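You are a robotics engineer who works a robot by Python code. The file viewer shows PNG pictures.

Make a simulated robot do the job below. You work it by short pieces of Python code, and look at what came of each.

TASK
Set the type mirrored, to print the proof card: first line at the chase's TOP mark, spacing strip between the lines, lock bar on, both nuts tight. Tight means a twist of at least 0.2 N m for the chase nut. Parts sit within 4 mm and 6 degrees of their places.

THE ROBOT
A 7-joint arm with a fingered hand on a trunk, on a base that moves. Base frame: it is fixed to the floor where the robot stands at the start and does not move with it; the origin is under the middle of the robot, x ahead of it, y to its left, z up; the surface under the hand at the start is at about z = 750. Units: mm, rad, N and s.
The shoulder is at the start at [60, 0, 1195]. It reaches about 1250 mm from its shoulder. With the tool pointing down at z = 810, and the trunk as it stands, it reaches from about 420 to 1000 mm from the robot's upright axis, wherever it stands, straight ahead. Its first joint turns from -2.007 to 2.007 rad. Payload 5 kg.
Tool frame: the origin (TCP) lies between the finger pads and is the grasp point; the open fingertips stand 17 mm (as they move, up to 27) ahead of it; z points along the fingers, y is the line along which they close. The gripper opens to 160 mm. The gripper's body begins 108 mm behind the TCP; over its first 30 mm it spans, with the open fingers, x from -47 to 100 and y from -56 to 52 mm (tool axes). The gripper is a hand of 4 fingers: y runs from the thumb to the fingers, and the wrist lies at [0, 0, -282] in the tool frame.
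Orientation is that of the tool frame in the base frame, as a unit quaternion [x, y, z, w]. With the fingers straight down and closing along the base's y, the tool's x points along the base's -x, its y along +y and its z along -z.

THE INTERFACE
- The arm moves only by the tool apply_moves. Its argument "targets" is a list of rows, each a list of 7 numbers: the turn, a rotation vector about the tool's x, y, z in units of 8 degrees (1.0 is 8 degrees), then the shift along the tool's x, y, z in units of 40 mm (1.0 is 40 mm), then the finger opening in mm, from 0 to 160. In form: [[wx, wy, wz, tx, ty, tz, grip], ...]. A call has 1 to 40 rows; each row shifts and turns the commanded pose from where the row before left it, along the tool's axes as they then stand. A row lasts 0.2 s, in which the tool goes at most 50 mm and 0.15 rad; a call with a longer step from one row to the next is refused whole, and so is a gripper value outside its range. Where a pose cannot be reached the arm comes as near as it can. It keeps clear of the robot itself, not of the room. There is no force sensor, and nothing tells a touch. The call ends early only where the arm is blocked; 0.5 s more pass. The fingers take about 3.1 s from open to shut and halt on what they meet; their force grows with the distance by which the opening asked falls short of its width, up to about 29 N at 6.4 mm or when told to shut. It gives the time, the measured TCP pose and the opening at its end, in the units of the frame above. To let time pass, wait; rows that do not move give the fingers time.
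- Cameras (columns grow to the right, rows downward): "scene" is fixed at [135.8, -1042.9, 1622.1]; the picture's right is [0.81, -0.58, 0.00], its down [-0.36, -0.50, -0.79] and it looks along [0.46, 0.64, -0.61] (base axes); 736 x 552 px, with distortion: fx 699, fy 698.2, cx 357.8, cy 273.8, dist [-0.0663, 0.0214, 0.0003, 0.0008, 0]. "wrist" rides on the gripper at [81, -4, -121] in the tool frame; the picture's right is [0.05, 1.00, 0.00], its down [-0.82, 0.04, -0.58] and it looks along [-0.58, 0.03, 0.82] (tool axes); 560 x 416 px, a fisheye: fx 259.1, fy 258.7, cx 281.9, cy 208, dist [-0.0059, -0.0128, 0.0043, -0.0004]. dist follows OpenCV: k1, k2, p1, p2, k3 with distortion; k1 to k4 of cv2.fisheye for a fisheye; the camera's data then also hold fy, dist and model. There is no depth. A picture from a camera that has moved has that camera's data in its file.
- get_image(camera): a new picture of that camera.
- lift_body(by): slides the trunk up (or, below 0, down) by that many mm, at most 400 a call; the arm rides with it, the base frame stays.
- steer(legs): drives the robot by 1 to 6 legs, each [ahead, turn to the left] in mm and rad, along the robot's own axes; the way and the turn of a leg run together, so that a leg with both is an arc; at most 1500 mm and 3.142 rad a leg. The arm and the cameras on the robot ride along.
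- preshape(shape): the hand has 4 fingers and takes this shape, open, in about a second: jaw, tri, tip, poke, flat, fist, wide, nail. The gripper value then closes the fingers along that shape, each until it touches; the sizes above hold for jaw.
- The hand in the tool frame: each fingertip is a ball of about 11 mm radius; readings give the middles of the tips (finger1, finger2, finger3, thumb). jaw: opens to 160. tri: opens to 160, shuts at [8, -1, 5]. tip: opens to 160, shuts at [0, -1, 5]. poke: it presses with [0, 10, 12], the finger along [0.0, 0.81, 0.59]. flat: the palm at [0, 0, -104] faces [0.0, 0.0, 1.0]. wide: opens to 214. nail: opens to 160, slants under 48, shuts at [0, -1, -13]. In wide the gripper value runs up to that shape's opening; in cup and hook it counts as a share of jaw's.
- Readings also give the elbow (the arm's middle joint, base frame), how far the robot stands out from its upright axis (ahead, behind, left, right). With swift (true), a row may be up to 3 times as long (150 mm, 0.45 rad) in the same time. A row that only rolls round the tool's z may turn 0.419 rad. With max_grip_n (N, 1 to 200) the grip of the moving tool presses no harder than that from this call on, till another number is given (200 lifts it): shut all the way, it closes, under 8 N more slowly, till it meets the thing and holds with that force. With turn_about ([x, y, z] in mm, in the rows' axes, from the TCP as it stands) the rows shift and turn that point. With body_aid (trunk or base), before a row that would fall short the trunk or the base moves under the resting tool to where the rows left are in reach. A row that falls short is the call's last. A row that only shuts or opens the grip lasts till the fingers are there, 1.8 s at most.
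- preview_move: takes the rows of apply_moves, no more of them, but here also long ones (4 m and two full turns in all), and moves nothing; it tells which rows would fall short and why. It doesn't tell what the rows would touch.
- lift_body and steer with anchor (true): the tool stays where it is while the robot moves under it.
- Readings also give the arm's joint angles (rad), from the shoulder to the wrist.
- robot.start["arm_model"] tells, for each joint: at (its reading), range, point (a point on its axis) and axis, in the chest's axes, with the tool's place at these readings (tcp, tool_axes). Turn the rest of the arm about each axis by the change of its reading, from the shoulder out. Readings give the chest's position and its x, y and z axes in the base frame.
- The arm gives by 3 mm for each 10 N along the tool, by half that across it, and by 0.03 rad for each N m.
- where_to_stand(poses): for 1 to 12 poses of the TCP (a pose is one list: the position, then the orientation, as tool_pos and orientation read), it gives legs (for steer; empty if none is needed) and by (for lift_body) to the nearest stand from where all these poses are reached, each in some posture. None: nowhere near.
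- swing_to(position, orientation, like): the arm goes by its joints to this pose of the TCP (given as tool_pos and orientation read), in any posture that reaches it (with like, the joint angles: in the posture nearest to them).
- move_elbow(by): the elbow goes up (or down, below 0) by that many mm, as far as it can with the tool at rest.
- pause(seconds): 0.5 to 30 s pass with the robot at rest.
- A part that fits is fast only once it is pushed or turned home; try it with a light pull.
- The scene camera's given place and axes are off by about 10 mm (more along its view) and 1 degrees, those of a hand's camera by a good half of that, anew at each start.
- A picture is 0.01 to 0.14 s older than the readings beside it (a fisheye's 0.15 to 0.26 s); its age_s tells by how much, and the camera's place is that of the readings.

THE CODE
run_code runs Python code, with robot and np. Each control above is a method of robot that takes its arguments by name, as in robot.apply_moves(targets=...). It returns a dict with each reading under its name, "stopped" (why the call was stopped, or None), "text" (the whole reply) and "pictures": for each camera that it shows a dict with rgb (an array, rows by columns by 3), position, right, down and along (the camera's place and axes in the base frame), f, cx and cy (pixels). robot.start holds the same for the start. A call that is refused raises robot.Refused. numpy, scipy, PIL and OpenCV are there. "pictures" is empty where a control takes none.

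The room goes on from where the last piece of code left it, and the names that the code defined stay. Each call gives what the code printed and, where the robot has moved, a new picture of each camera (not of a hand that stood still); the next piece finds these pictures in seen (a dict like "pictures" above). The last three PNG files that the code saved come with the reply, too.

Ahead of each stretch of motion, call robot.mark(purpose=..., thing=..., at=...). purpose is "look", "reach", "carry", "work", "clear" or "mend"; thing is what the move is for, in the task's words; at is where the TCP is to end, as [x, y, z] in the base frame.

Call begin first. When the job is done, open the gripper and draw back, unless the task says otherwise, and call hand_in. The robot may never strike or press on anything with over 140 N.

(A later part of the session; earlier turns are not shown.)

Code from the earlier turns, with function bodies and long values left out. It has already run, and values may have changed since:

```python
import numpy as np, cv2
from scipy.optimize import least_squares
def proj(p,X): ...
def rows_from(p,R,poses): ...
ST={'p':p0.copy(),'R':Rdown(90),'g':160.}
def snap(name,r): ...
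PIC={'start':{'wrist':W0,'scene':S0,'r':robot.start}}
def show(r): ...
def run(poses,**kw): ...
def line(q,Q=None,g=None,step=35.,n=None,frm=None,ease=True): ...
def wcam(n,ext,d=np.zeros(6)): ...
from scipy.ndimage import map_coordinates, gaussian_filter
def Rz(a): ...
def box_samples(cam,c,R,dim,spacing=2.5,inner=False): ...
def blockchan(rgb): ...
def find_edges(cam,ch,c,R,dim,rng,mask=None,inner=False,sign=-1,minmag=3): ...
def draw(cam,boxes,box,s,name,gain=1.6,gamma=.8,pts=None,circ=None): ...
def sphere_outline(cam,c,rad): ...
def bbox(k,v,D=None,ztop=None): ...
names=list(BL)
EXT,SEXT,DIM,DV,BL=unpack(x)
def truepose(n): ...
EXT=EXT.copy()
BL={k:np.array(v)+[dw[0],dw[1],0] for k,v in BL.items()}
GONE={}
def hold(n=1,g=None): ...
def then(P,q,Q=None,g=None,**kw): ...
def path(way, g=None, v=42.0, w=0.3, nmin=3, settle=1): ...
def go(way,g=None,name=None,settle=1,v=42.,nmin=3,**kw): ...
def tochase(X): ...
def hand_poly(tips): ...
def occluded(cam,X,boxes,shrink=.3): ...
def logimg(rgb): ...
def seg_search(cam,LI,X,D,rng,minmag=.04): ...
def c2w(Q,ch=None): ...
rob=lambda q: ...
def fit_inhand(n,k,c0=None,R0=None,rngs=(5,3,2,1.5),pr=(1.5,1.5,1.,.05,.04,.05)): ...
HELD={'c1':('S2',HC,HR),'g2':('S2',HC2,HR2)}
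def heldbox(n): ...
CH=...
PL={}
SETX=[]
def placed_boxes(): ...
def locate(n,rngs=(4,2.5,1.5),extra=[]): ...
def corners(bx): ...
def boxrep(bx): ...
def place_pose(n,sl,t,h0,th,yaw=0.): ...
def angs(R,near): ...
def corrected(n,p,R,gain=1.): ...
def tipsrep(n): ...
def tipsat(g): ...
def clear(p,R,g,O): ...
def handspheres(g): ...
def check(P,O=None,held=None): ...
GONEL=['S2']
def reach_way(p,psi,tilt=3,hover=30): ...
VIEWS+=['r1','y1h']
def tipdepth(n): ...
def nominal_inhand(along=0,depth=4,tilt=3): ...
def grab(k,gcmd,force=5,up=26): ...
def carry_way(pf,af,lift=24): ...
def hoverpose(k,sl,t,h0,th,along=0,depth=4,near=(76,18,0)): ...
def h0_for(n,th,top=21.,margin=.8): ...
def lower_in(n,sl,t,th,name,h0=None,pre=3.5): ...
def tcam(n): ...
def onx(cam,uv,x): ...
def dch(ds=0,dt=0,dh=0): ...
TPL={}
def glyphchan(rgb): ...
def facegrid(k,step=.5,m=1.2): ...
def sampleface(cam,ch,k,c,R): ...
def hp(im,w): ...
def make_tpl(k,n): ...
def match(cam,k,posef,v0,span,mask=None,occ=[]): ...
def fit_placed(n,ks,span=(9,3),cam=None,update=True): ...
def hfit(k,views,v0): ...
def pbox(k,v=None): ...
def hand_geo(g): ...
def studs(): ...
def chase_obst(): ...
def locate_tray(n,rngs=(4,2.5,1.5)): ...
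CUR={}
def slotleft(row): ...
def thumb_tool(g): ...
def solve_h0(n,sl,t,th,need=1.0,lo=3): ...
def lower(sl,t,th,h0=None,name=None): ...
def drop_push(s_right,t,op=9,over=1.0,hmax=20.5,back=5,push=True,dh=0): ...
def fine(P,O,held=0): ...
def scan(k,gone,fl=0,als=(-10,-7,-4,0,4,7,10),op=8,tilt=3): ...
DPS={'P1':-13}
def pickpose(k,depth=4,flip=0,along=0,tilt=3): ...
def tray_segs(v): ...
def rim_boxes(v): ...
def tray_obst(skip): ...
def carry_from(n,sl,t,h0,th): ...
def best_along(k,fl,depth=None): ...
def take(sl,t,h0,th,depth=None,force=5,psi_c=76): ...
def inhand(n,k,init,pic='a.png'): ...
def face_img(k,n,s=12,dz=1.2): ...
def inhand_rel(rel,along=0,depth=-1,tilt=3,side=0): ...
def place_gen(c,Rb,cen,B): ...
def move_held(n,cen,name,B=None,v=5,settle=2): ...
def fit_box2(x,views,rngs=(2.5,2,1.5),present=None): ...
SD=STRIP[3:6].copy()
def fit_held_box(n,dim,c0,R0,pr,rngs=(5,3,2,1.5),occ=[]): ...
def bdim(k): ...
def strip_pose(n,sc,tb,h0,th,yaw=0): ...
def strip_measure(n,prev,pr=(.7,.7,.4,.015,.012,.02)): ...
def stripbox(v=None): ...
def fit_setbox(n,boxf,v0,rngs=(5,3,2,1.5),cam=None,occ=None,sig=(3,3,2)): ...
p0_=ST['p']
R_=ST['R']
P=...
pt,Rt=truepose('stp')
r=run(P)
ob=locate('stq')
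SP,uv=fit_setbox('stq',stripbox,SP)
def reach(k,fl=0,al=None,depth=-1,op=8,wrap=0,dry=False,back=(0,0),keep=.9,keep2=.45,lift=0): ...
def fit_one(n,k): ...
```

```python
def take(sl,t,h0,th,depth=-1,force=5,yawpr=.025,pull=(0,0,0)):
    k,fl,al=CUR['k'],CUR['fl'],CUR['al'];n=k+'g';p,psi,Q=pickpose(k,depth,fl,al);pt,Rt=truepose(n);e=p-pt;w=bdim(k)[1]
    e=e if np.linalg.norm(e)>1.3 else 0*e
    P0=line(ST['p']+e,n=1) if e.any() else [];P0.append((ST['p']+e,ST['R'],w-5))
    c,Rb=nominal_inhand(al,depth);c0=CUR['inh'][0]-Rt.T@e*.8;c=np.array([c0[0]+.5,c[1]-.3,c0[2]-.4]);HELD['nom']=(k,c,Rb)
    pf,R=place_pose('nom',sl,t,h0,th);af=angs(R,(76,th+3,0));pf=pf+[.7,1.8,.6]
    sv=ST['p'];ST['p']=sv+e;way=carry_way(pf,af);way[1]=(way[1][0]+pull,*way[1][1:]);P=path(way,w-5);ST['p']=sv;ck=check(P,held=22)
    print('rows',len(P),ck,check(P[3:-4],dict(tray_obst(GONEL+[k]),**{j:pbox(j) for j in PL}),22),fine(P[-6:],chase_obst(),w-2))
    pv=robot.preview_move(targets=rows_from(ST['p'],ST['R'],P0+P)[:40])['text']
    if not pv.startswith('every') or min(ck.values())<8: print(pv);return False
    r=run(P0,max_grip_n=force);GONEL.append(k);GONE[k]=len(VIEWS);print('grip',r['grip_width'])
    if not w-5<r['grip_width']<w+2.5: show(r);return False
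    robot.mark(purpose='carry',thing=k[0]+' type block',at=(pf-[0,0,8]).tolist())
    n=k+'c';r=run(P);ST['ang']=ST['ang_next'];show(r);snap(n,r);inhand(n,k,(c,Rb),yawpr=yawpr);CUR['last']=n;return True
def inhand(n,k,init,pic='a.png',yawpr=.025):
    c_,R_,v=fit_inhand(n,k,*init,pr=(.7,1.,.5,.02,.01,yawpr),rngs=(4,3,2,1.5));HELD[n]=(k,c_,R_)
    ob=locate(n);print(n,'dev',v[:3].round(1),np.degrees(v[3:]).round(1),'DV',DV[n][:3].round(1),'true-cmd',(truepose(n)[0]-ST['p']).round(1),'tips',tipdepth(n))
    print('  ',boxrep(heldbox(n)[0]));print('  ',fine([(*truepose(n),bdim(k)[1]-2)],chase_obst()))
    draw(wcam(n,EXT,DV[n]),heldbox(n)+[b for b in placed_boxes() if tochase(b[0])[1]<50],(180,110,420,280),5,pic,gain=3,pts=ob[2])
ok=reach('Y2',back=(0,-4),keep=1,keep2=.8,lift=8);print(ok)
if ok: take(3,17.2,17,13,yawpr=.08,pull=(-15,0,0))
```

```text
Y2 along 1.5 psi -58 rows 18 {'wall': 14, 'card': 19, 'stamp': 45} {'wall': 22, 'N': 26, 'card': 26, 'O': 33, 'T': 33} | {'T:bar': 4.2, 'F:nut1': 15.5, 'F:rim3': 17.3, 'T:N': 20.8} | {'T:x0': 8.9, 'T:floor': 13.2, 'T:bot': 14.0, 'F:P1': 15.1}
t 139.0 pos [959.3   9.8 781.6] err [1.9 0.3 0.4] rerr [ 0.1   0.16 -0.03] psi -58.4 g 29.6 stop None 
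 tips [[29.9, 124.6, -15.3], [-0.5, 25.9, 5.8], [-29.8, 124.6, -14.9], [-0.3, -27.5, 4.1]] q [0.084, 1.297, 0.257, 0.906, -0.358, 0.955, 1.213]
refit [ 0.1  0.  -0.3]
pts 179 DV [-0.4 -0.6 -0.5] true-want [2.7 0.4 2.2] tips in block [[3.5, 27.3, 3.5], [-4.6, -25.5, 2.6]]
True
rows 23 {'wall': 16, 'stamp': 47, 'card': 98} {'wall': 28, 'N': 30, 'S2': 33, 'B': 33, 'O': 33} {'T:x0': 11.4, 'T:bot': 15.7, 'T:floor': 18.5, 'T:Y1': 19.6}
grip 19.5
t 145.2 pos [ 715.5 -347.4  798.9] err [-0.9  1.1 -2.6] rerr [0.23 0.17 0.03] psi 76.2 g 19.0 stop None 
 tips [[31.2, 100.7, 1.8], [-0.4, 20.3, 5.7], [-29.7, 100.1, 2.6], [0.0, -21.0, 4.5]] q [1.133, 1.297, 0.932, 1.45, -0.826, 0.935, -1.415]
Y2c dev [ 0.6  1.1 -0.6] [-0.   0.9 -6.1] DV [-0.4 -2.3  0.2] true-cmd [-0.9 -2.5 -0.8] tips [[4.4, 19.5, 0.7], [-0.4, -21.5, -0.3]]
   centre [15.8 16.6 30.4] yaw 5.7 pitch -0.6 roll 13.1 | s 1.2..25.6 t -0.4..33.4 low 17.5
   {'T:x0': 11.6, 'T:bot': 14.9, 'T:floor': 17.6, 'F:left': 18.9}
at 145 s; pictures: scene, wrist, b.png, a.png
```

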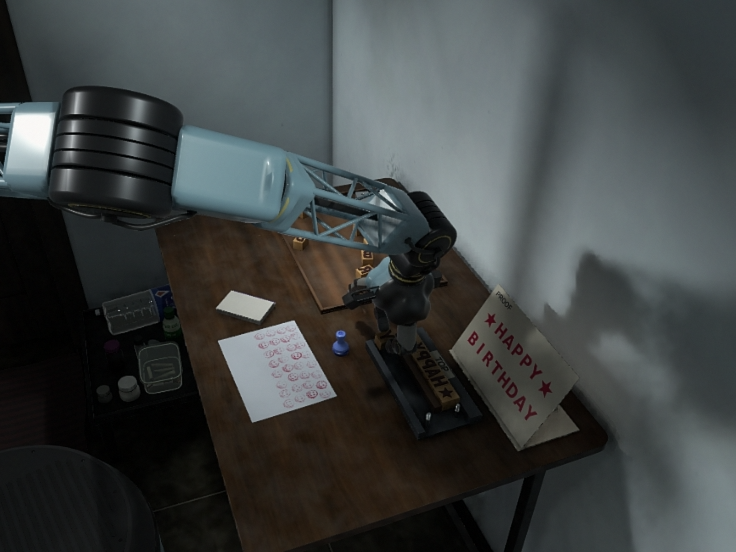

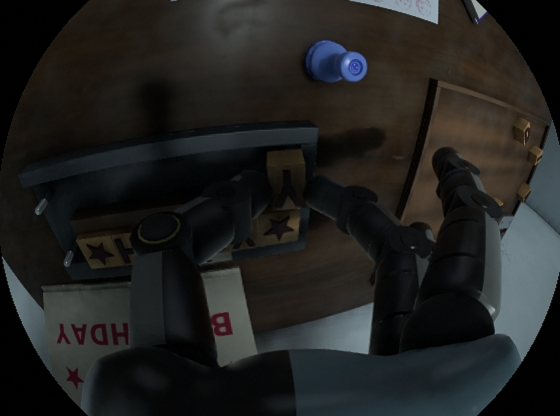

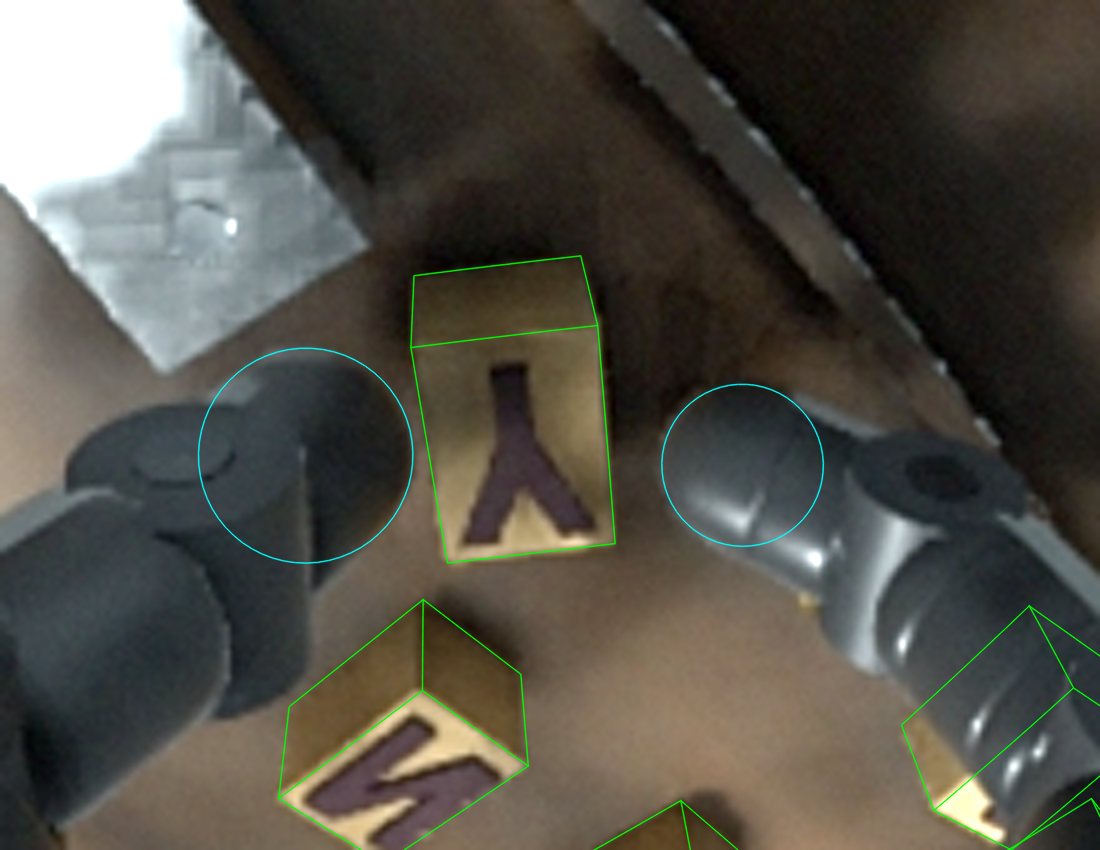

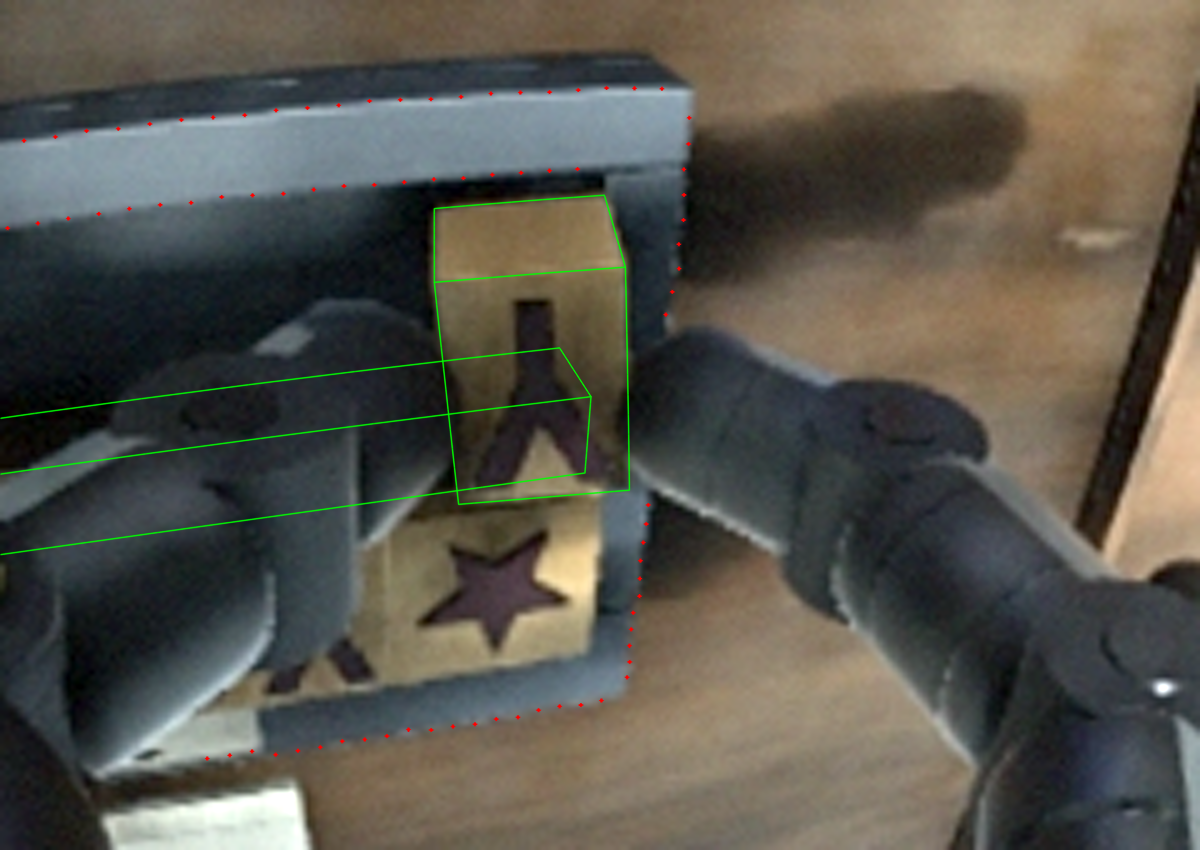

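```python
def lower(sl,t,th,h0=None,name=None,via=None,refit=False):
    n=CUR['last'];k=HELD[n][0];h0=solve_h0(n,sl,t,th) if h0 is None else h0
    p,R=corrected(n,*place_pose(n,sl,t,h0,th));a=angs(R,ST['ang']);n2=name or k+'d';print('h0',h0)
    way=[(p,*a)] if via is None else [(p+dch(via[0],0,via[1]),*a),(p,*a)]
    r=go(way,name=n2,v=5);HELD[n2]=HELD[n];CUR['last']=n2
    if refit: inhand(n2,k,HELD[n][1:])
    else: locate(n2);print('  ',boxrep(heldbox(n2)[0]),fine([(*truepose(n2),bdim(k)[1]-2)],chase_obst()))
lower(2.0,17.2,13,h0=11.5,via=(0,4.5),refit=True)
```

```text
h0 11.5
t 146.5 pos [ 714.9 -349.2  794.4] err [-1.9 -1.2 -0.9] rerr [-0.02 -0.31 -0.06] psi 70.3 g 19.0 stop None 
 tips [[31.2, 100.7, 1.8], [-0.4, 20.3, 5.7], [-29.7, 100.1, 2.6], [0.0, -21.0, 4.5]] q [1.129, 1.285, 0.904, 1.47, -0.817, 0.885, -1.318]
Y2d dev [ 0.4  0.2 -0.5] [-1.1 -1.1 -0.8] DV [ 0.5 -0.5  0.1] true-cmd [-0.7 -1.4  0.2] tips [[5.3, 19.4, -0.2], [0.0, -21.6, -0.4]]
   centre [13.8 16.8 25.7] yaw 0.8 pitch -1.8 roll 13.9 | s 0.5..22.1 t 0.9..33.1 low 12.4
   {'T:x0': 10.3, 'T:bot': 11.7, 'T:floor': 12.5, 'F:left': 13.6}
at 147 s; pictures: scene, wrist, a.png
```

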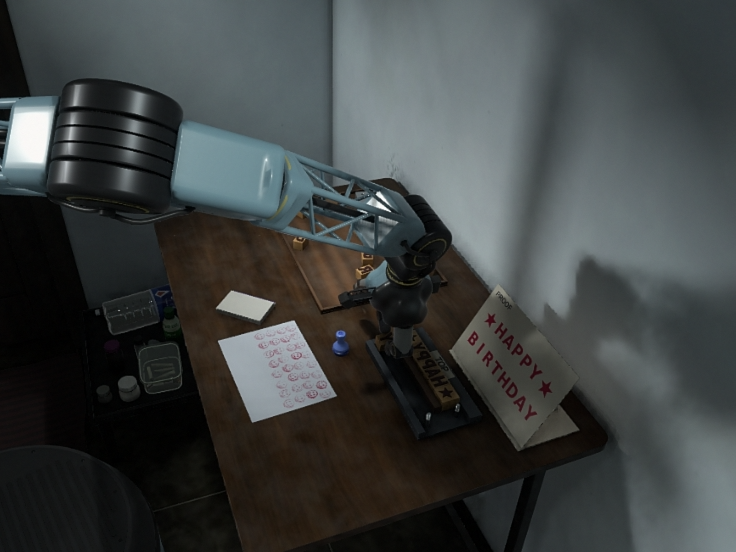

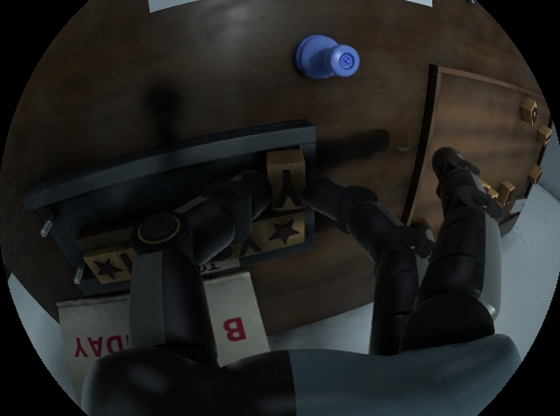

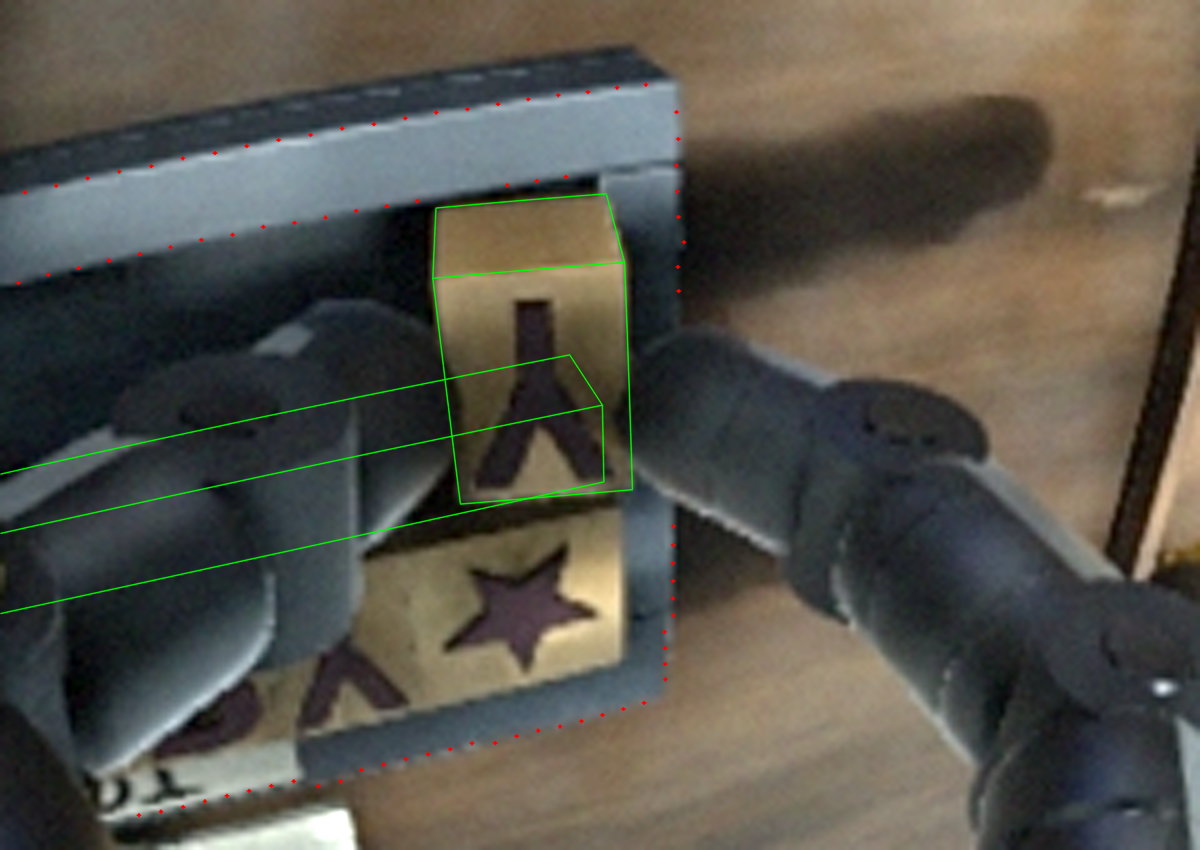

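```python
def nudge(ds,dt,dh,name,n=4):
    k=HELD[CUR['last']][0];p=ST['p']+dch(ds,dt,dh);P=line(ST['p']+dch(ds*.8,dt*.8,dh*.3),n=1);P=then(P,p,n=n-1);r=run(P+[P[-1]]);show(r);snap(name,r);HELD[name]=HELD[CUR['last']];CUR['last']=name;locate(name)
    print('  ',boxrep(heldbox(name)[0]),fine([(*truepose(name),bdim(k)[1]-2)],chase_obst()));return corners(heldbox(name)[0])
def let_go(op=8):
    n=CUR['last'];k=HELD[n][0];w=bdim(k)[1];C=corners(heldbox(n)[0]);c=tochase(heldbox(n)[0][0])
    robot.mark(purpose='clear',thing=k[0]+' type block',at=ST['p'].tolist())
    r=run(hold(2,w+op));n2=k+'p';snap(n2,r);PL[k]=np.array([C[:4,0].min()+w/2,c[1],0]);locate(n2)
    row=[j for j in PL if PL[j][1]<40];fit_placed(n2,row[::-1],(4.5,3))
    draw(wcam(n2,EXT,DV[n2]),[pbox(j) for j in row],(180,110,460,260),5,'a.png',gain=3)
C=nudge(1.0,.3,-8.8,'Y2e')
if C[:,2].min()<5.5: let_go()
```

```text
t 147.6 pos [ 716.4 -349.3  784.9] err [-0.5 -0.3 -1.6] rerr [-0.   -0.19 -0.05] psi 70.3 g 19.0 stop None 
 tips [[31.2, 100.7, 1.8], [-0.4, 20.3, 5.7], [-29.7, 100.1, 2.6], [0.0, -21.0, 4.5]] q [1.126, 1.295, 0.897, 1.463, -0.82, 0.878, -1.323]
   centre [15.6 17.  16.5] yaw 0.7 pitch -1.8 roll 13.7 | s 2.3..23.9 t 1.2..33.3 low 3.2 {'T:floor': 3.4, 'F:left': 4.4, 'T:x0': 5.6, 'T:bot': 6.4}
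  Y2 s 2.3..24.2 t 17.7 yaw -1.0  ncc 0.90 seen 1.00
at 149 s; pictures: scene, wrist, a.png
```

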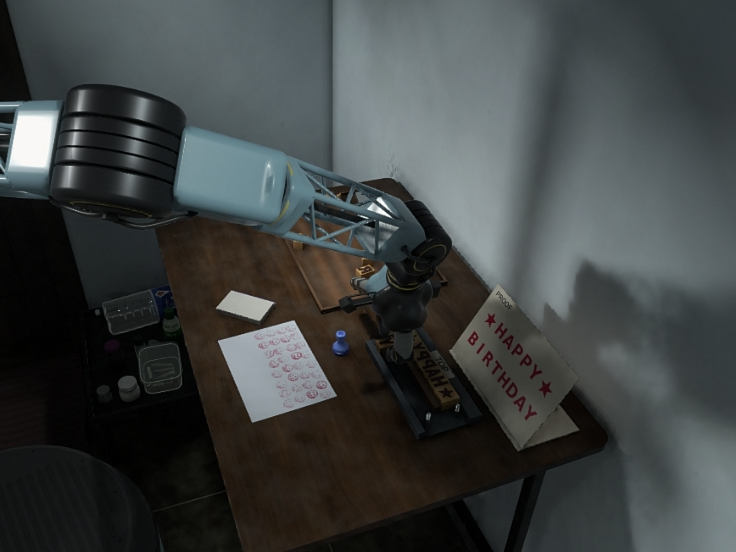

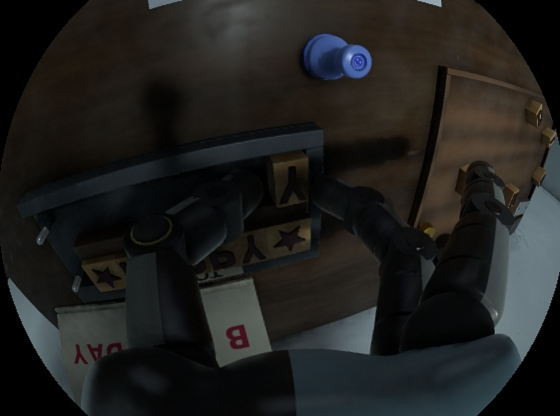

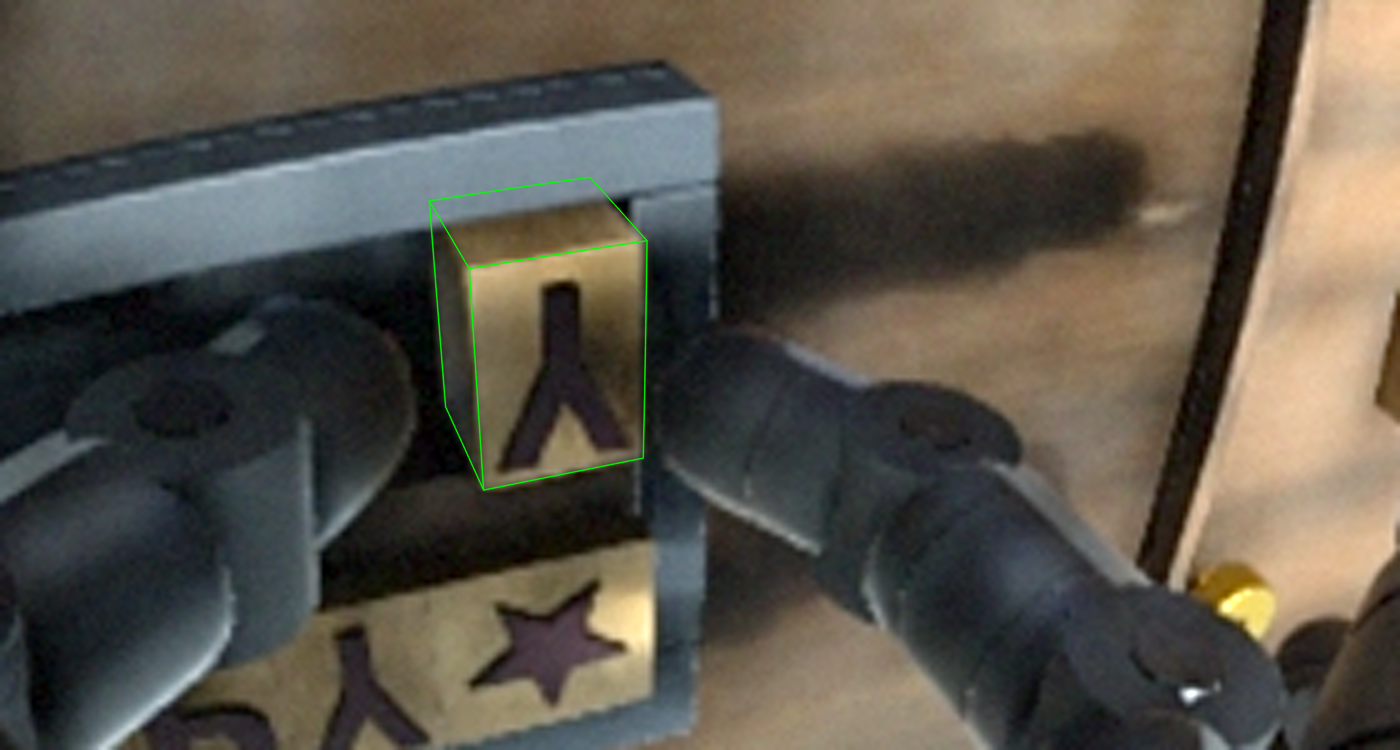

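```python
ok=reach('A2');print(ok)
if ok: take(slotleft(2)+3,17.2,17,16)
```

```text
A2 along -1.5 psi -144 rows 33 {'stamp': 49, 'card': 99, 'wall': 101} {'R': 37, 'N': 39, 'B': 39, 'O': 39, 'bar': 48} | {'T:rim1': -2.7, 'T:bar': 29.2, 'F:rim1': 32.2, 'F:I': 37.7} | {'T:Y2': 17.0, 'T:x0': 25.0, 'T:bot': 26.2, 'T:left': 30.9}
t 156.3 pos [919.9 133.2 780.3] err [ 0.2 -0.6 -0.9] rerr [ 0.29 -0.26 -0.07] psi -144.1 g 29.2 stop None 
 tips [[30.1, 122.4, -12.8], [0.6, 25.3, 5.7], [-30.5, 124.8, -14.8], [-0.4, -25.9, 4.2]] q [-0.201, 1.262, -0.093, 0.958, 0.084, 0.967, 2.635]
refit [ 0.  -0.  -0.5]
pts 89 DV [-0.1  0.5  0.6] true-want [ 2.2 -1.7  1.5] tips in block [[-5.1, 24.7, 2.8], [-3.5, -26.5, 2.1]]
True
rows 34 {'stamp': 51, 'wall': 99, 'card': 100} {'Y2': 27, 'R': 35, 'S2': 35, 'N': 39, 'O': 41} {'F:Y2': 11.1, 'T:bot': 12.6, 'T:x0': 14.0, 'T:floor': 17.5}
grip 20.7
t 164.8 pos [ 707.8 -372.   801.2] err [ 0.4  0.4 -0.4] rerr [ 0.38  0.17 -0.01] psi 76.1 g 19.5 stop None 
 tips [[30.1, 100.9, 1.9], [0.8, 18.4, 5.8], [-29.8, 100.0, 3.0], [-0.1, -21.8, 4.4]] q [1.19, 1.354, 0.986, 1.403, -0.827, 0.991, -1.482]
A2c dev [ 0.1 -0.2  0.3] [-0.7  1.1 -0.4] DV [ 0.2 -1.   2. ] true-cmd [-0.3 -2.7  1.4] tips [[-2.3, 19.4, 1.0], [-1.8, -20.9, 0.8]]
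   centre [41.4 17.7 31.8] yaw 0.7 pitch 1.0 roll 16.8 | s 27.7..49.0 t 1.5..33.4 low 18.3
   {'F:Y2': 12.5, 'T:bot': 13.5, 'T:x0': 14.1, 'T:floor': 18.9}
at 165 s; pictures: scene, wrist, b.png, a.png
```

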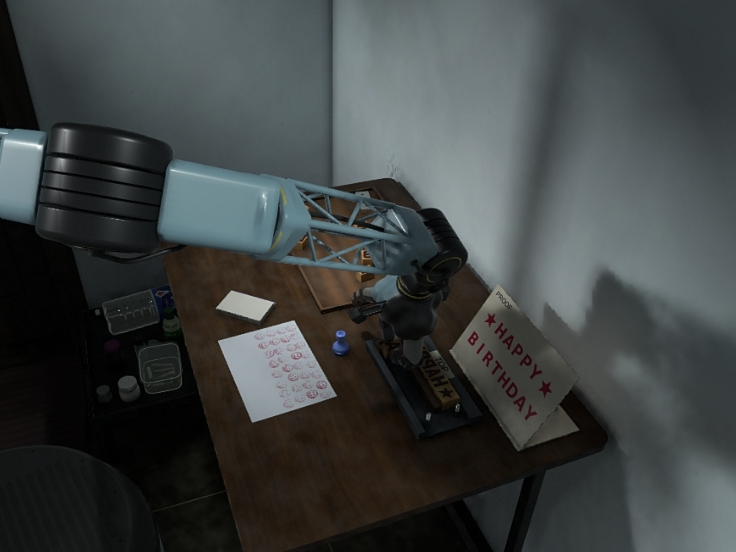

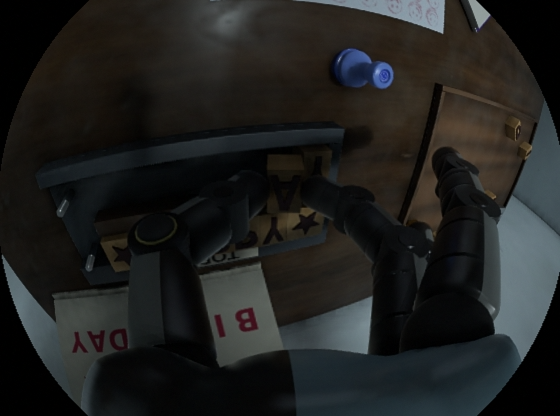

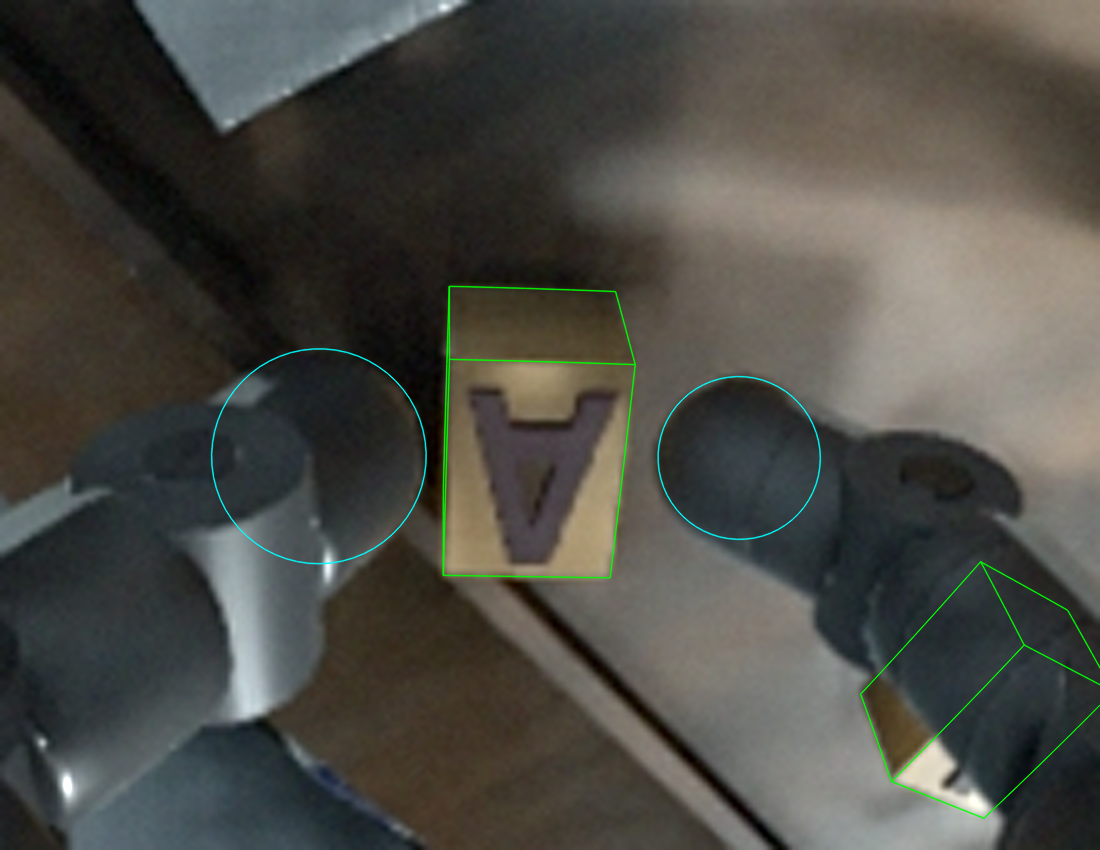

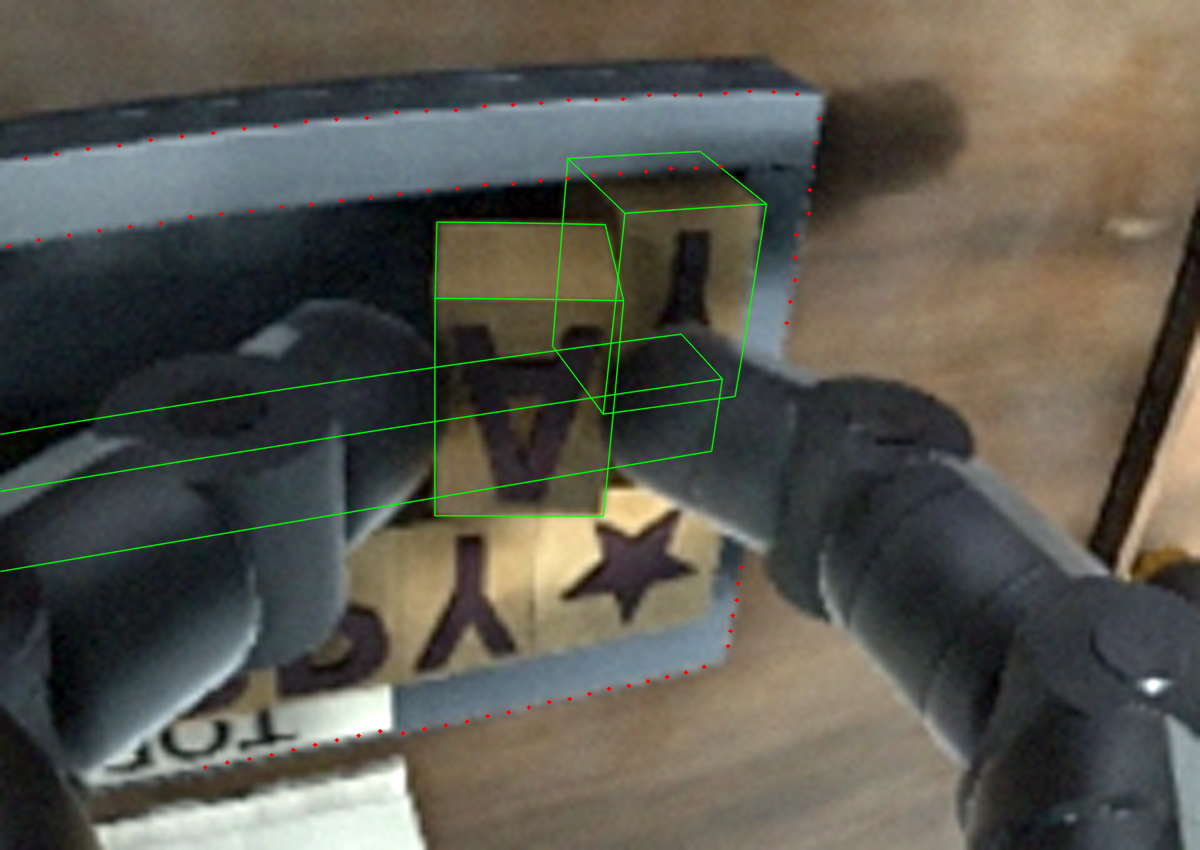

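```python
def set2(sl,th,t=17.2,pre=None,op=8,margin=.5):
    n=CUR['last'];k=HELD[n][0];h0=solve_h0(n,sl,t,th)+margin;cur=corners(heldbox(n)[0])[:4,0].min()
    p,R=corrected(n,*place_pose(n,sl,t,h0,th));a=angs(R,ST['ang']);pre=max(0,min(cur,slotleft(2)+2.5)-sl) if pre is None else pre
    way=[(p+dch(pre,0,0),*a),(p,*a)] if pre>1 else [(p,*a)]
    n2=k+'d';r=go(way,name=n2,v=6);HELD[n2]=HELD[n];CUR['last']=n2;locate(n2);C=corners(heldbox(n2)[0])
    print('h0',h0,boxrep(heldbox(n2)[0]),fine([(*truepose(n2),bdim(k)[1]-2)],chase_obst()))
    if C[:,2].min()<h0+2.2 and 0<C[:4,1].min() and C[:4,1].max()<34.8: let_go(op);return True
    inhand(n2,k,HELD[n][1:]);return False
print(set2(21.6,17))
```

```text
t 166.2 pos [ 706.6 -368.2  791.1] err [-1.5 -2.1  0.6] rerr [-0.06 -0.08 -0.26] psi 75.6 g 20.0 stop None 
 tips [[30.1, 100.9, 1.9], [0.0, 17.3, 4.8], [-29.8, 100.0, 3.0], [-0.1, -21.8, 4.4]] q [1.201, 1.36, 0.986, 1.435, -0.853, 0.942, -1.452]
h0 7.5 centre [35.7 16.7 20.1] yaw -0.2 pitch -0.2 roll 16.9 | s 22.1..43.2 t 0.9..32.7 low 6.8 {'F:Y2': 0.8, 'T:bot': 6.7, 'T:floor': 7.1, 'T:x0': 9.1}
  A2 s 22.7..44.6 t 17.8 yaw -0.2  ncc 0.86 seen 1.00
  Y2 s 0.5..22.4 t 17.3 yaw -2.0  ncc 0.82 seen 0.55
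True
at 168 s; pictures: scene, wrist, a.png
```

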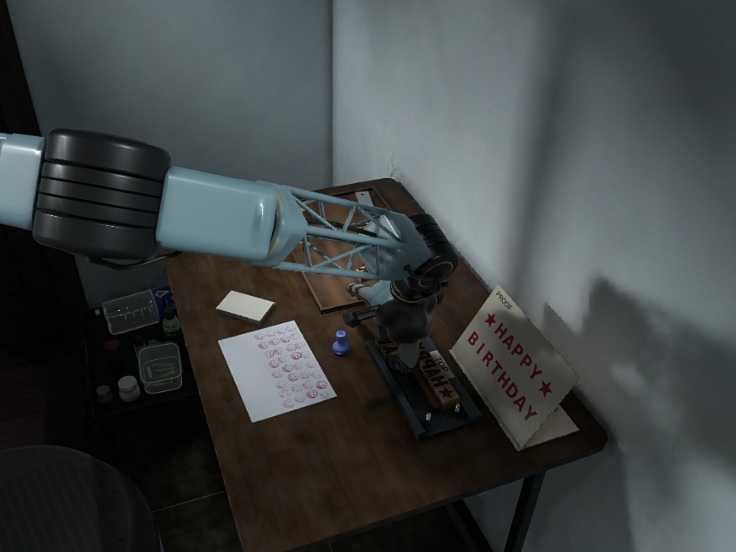

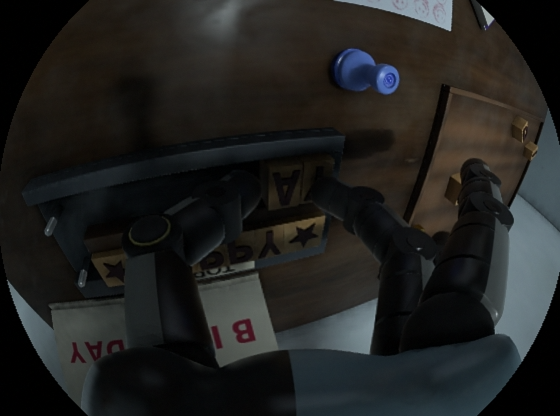

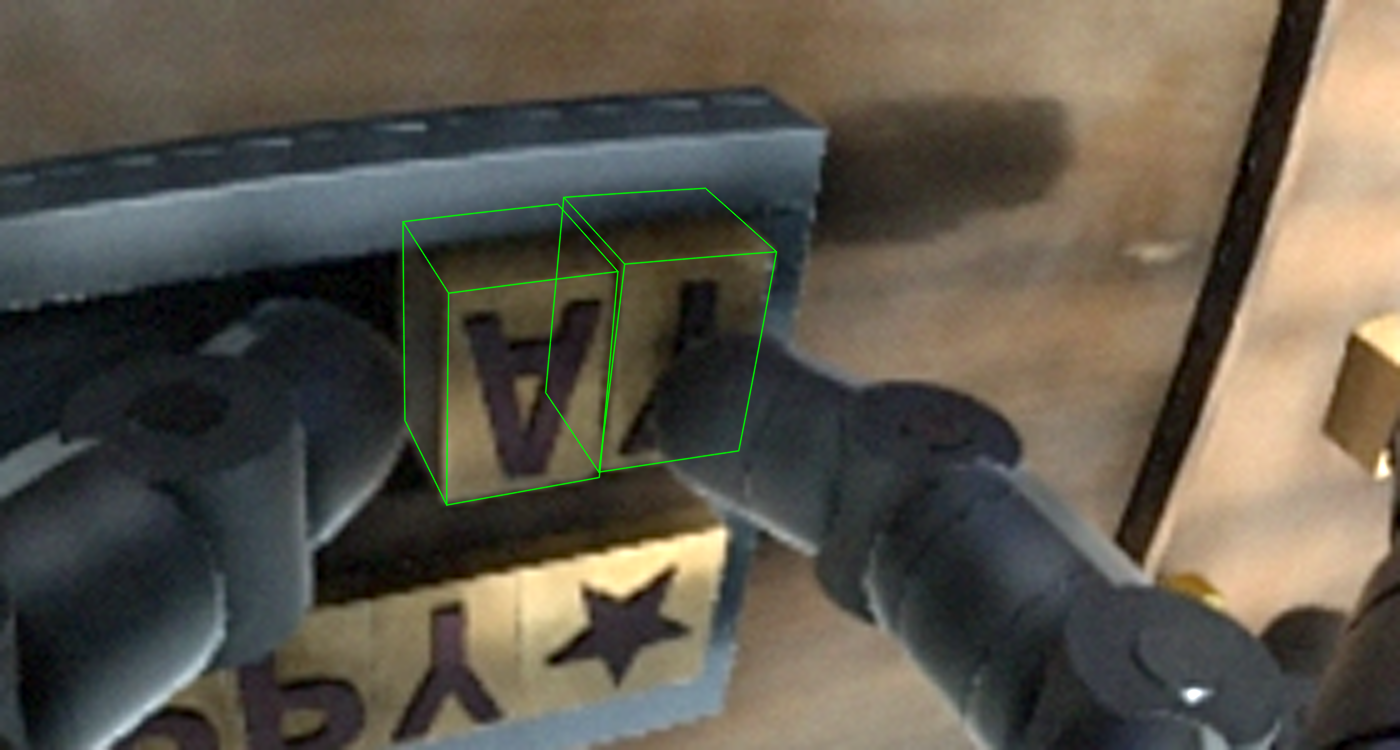

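```python
for k,fl in(('D',0),('H2',1),('T',0),('R',0),('I',1),('B',0)):
    O=tray_obst(GONEL+[k]);p,psi,Q=pickpose(k,-1,fl,0);print(k,round(psi),fine([(p,Q,30),(p,Q,20)],O),check([(p,Q,30)],O))
ok=reach('D');print(ok)
if ok and take(slotleft(2)+3,17.2,17,16):
    b=corners(heldbox('Dc')[0]);print(b[:4].round(1).tolist())
```

```text
D -57 {'T:rim2': -1.8, 'F:rim2': 32.4, 'F:B': 74.9, 'F:O': 80.2} {'rim2': 3, 'O': 18, 'B': 26, 'R': 38, 'N': 49}
H2 -66 {'F:rim3': 4.6, 'F:rim0': 8.9, 'T:E': 15.9, 'T:rim3': 27.9} {'wall': 6, 'rim3': 7, 'rim0': 10, 'E': 14, 'nut0': 30}
T 89 {'T:E': 2.9, 'F:nut1': 5.7, 'T:rim3': 6.0, 'F:rim3': 17.3} {'E': 4, 'nut1': 5, 'rim3': 6, 'N': 21, 'bar': 27}
R 87 {'F:B': 5.7, 'T:rim0': 30.7, 'T:nut0': 32.8, 'T:B': 42.7} {'B': 6, 'rim0': 29, 'O': 31, 'nut0': 33, 'N': 34}
I 9 {'T:rim2': 28.5, 'F:rim1': 31.2, 'T:rim1': 45.3, 'T:D': 72.8} {'bar': 22, 'rim2': 28, 'rim1': 31, 'D': 71, 'rim3': 72}
B 150 {'T:E': 24.9, 'T:R': 28.0, 'T:O': 28.3, 'F:R': 30.5} {'E': 22, 'D': 24, 'rim2': 29, 'O': 30, 'R': 31}
D along -3 psi -57 rows 23 {'stamp': 36, 'card': 102, 'wall': 172} {'stamp': 36, 'rim2': 42, 'R': 46, 'rim0': 48, 'B': 51} | {'T:rim2': 0.3, 'F:rim2': 37.9, 'F:B': 73.1, 'F:R': 75.2} | {'T:A2': 17.6, 'T:Y2': 22.1, 'T:bot': 26.4, 'T:x0': 28.5}
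t 172.7 pos [762.   23.3 781.1] err [-2.3  0.1 -0.1] rerr [-0.07  0.28 -0.1 ] psi -56.6 g 30.5 stop None 
 tips [[29.8, 124.2, -14.8], [-0.1, 25.0, 6.1], [-29.9, 125.9, -14.9], [0.2, -26.9, 3.8]] q [0.101, 0.976, 0.211, 1.67, -0.443, 0.525, 1.391]
refit [-0.  -0.   0.2]
pts 198 DV [0.6 0.3 1. ] true-want [ 0.4 -0.3  1.5] tips in block [[-3.0, 25.8, 2.5], [-3.5, -26.2, 2.2]]
True
rows 23 {'stamp': 35, 'card': 101, 'wall': 177} {'A2': 28, 'Y2': 29, 'stamp': 35, 'rim2': 45, 'S2': 45} {'F:A2': 11.1, 'T:bot': 11.7, 'T:x0': 15.0, 'T:floor': 17.5}
grip 20.4
t 179.0 pos [ 699.5 -392.5  799.5] err [-2.  -0.5 -2.1] rerr [ 0.02  0.03 -0.28] psi 75.9 g 20.3 stop None 
 tips [[30.4, 100.1, 2.0], [0.1, 18.9, 5.7], [-29.9, 99.6, 1.5], [-0.2, -21.5, 3.1]] q [1.218, 1.367, 1.009, 1.391, -0.85, 1.014, -1.494]
Dc dev [-1.9  0.4 -1.2] [-0.4  1.5  1.2] DV [ 0.1 -1.3  0.6] true-cmd [-1.3 -1.5 -0.7] tips [[-5.2, 19.2, -0.4], [-4.1, -21.3, 0.4]]
   centre [60.9 18.4 31.3] yaw -0.9 pitch 1.8 roll 16.4 | s 47.2..68.7 t 2.0..34.3 low 17.7
   {'F:A2': 10.4, 'T:bot': 10.5, 'T:x0': 15.3, 'T:floor': 16.8}
[[47.2, 2.6, 24.8], [47.7, 34.3, 23.8], [68.2, 2.0, 18.7], [68.7, 33.8, 17.7]]
at 179 s; pictures: scene, wrist, b.png, a.png
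```

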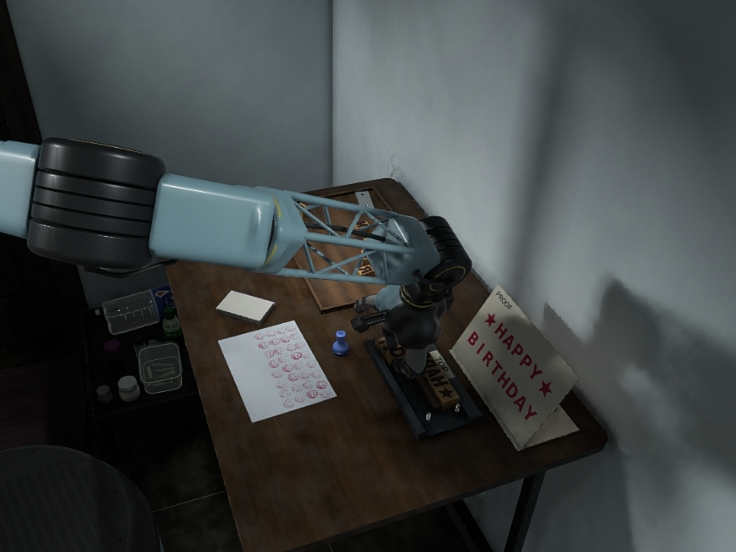

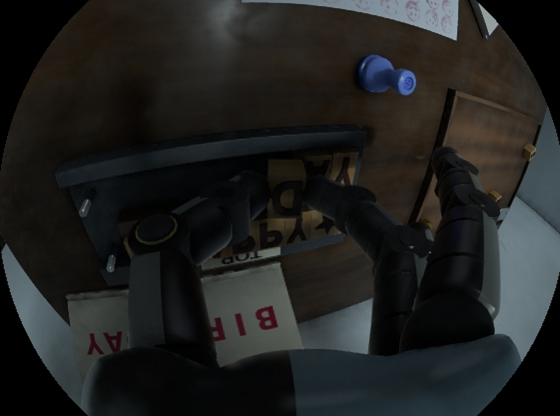

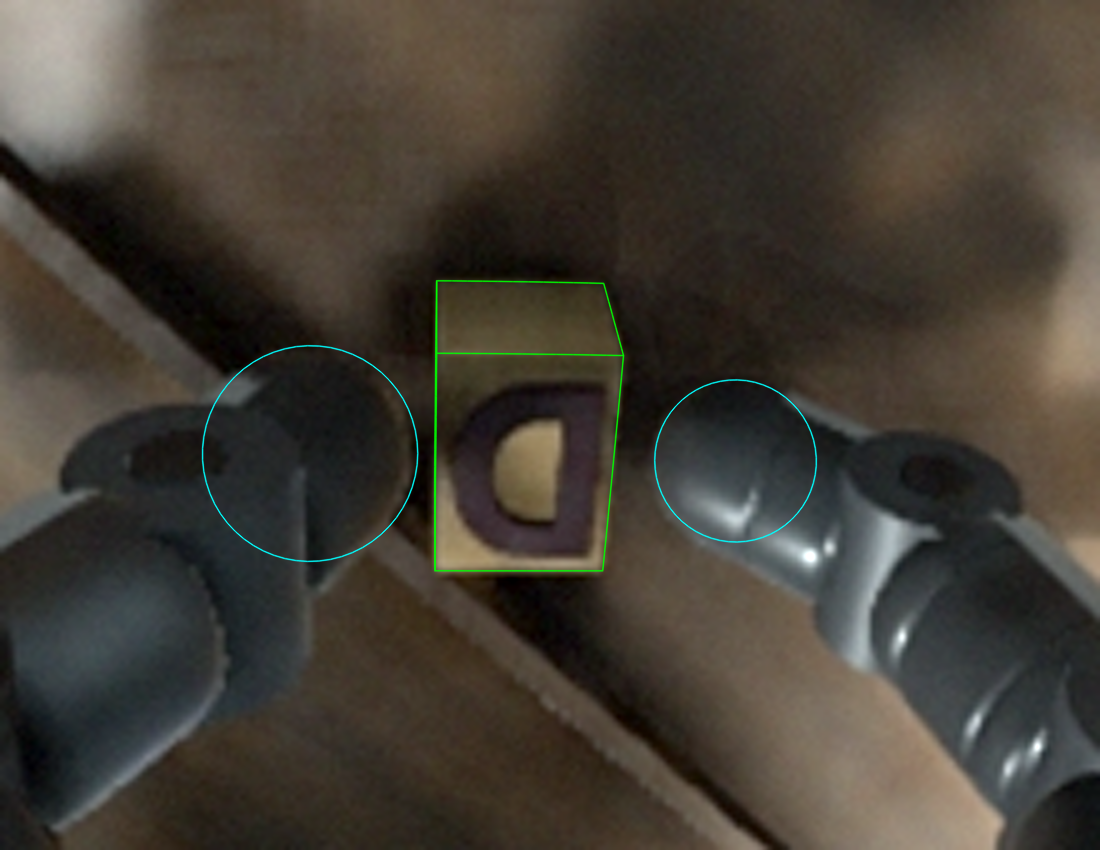

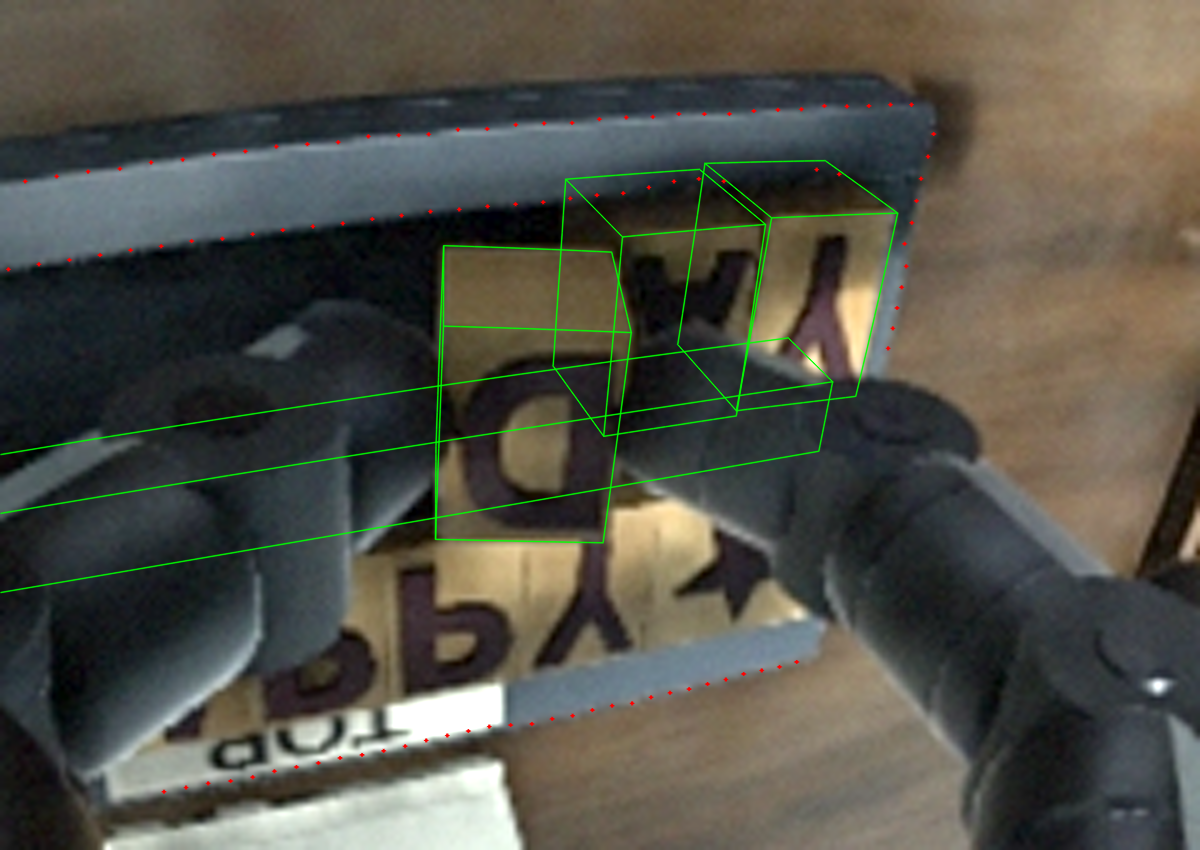

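```python
import inspect
robot.mark(purpose='carry',thing='D type block',at=c2w([55,17,30]).tolist())
print(set2(43.8,17))
```

```text
t 180.3 pos [ 700.8 -389.3  792.2] err [ 0.  -1.  -0.6] rerr [-0.25  0.2  -0.14] psi 77.5 g 20.3 stop None 
 tips [[30.4, 100.1, 2.0], [0.1, 18.9, 5.7], [-29.9, 99.6, 1.5], [-0.2, -21.5, 3.1]] q [1.236, 1.388, 1.025, 1.408, -0.883, 0.988, -1.503]
h0 9.5 centre [57.5 17.8 22.5] yaw 0.2 pitch 0.1 roll 16.7 | s 44.0..65.0 t 1.9..33.7 low 9.3 {'F:A2': 1.4, 'T:bot': 6.4, 'T:floor': 7.6, 'T:x0': 10.4}
  D s 44.5..66.4 t 16.8 yaw 1.5  ncc 0.90 seen 1.00
  A2 s 22.0..43.9 t 18.1 yaw -0.6  ncc 0.84 seen 0.47
  Y2 s 0.5..22.3 t 17.2 yaw -1.8  ncc 0.86 seen 0.45
True
at 182 s; pictures: scene, wrist, a.png
```

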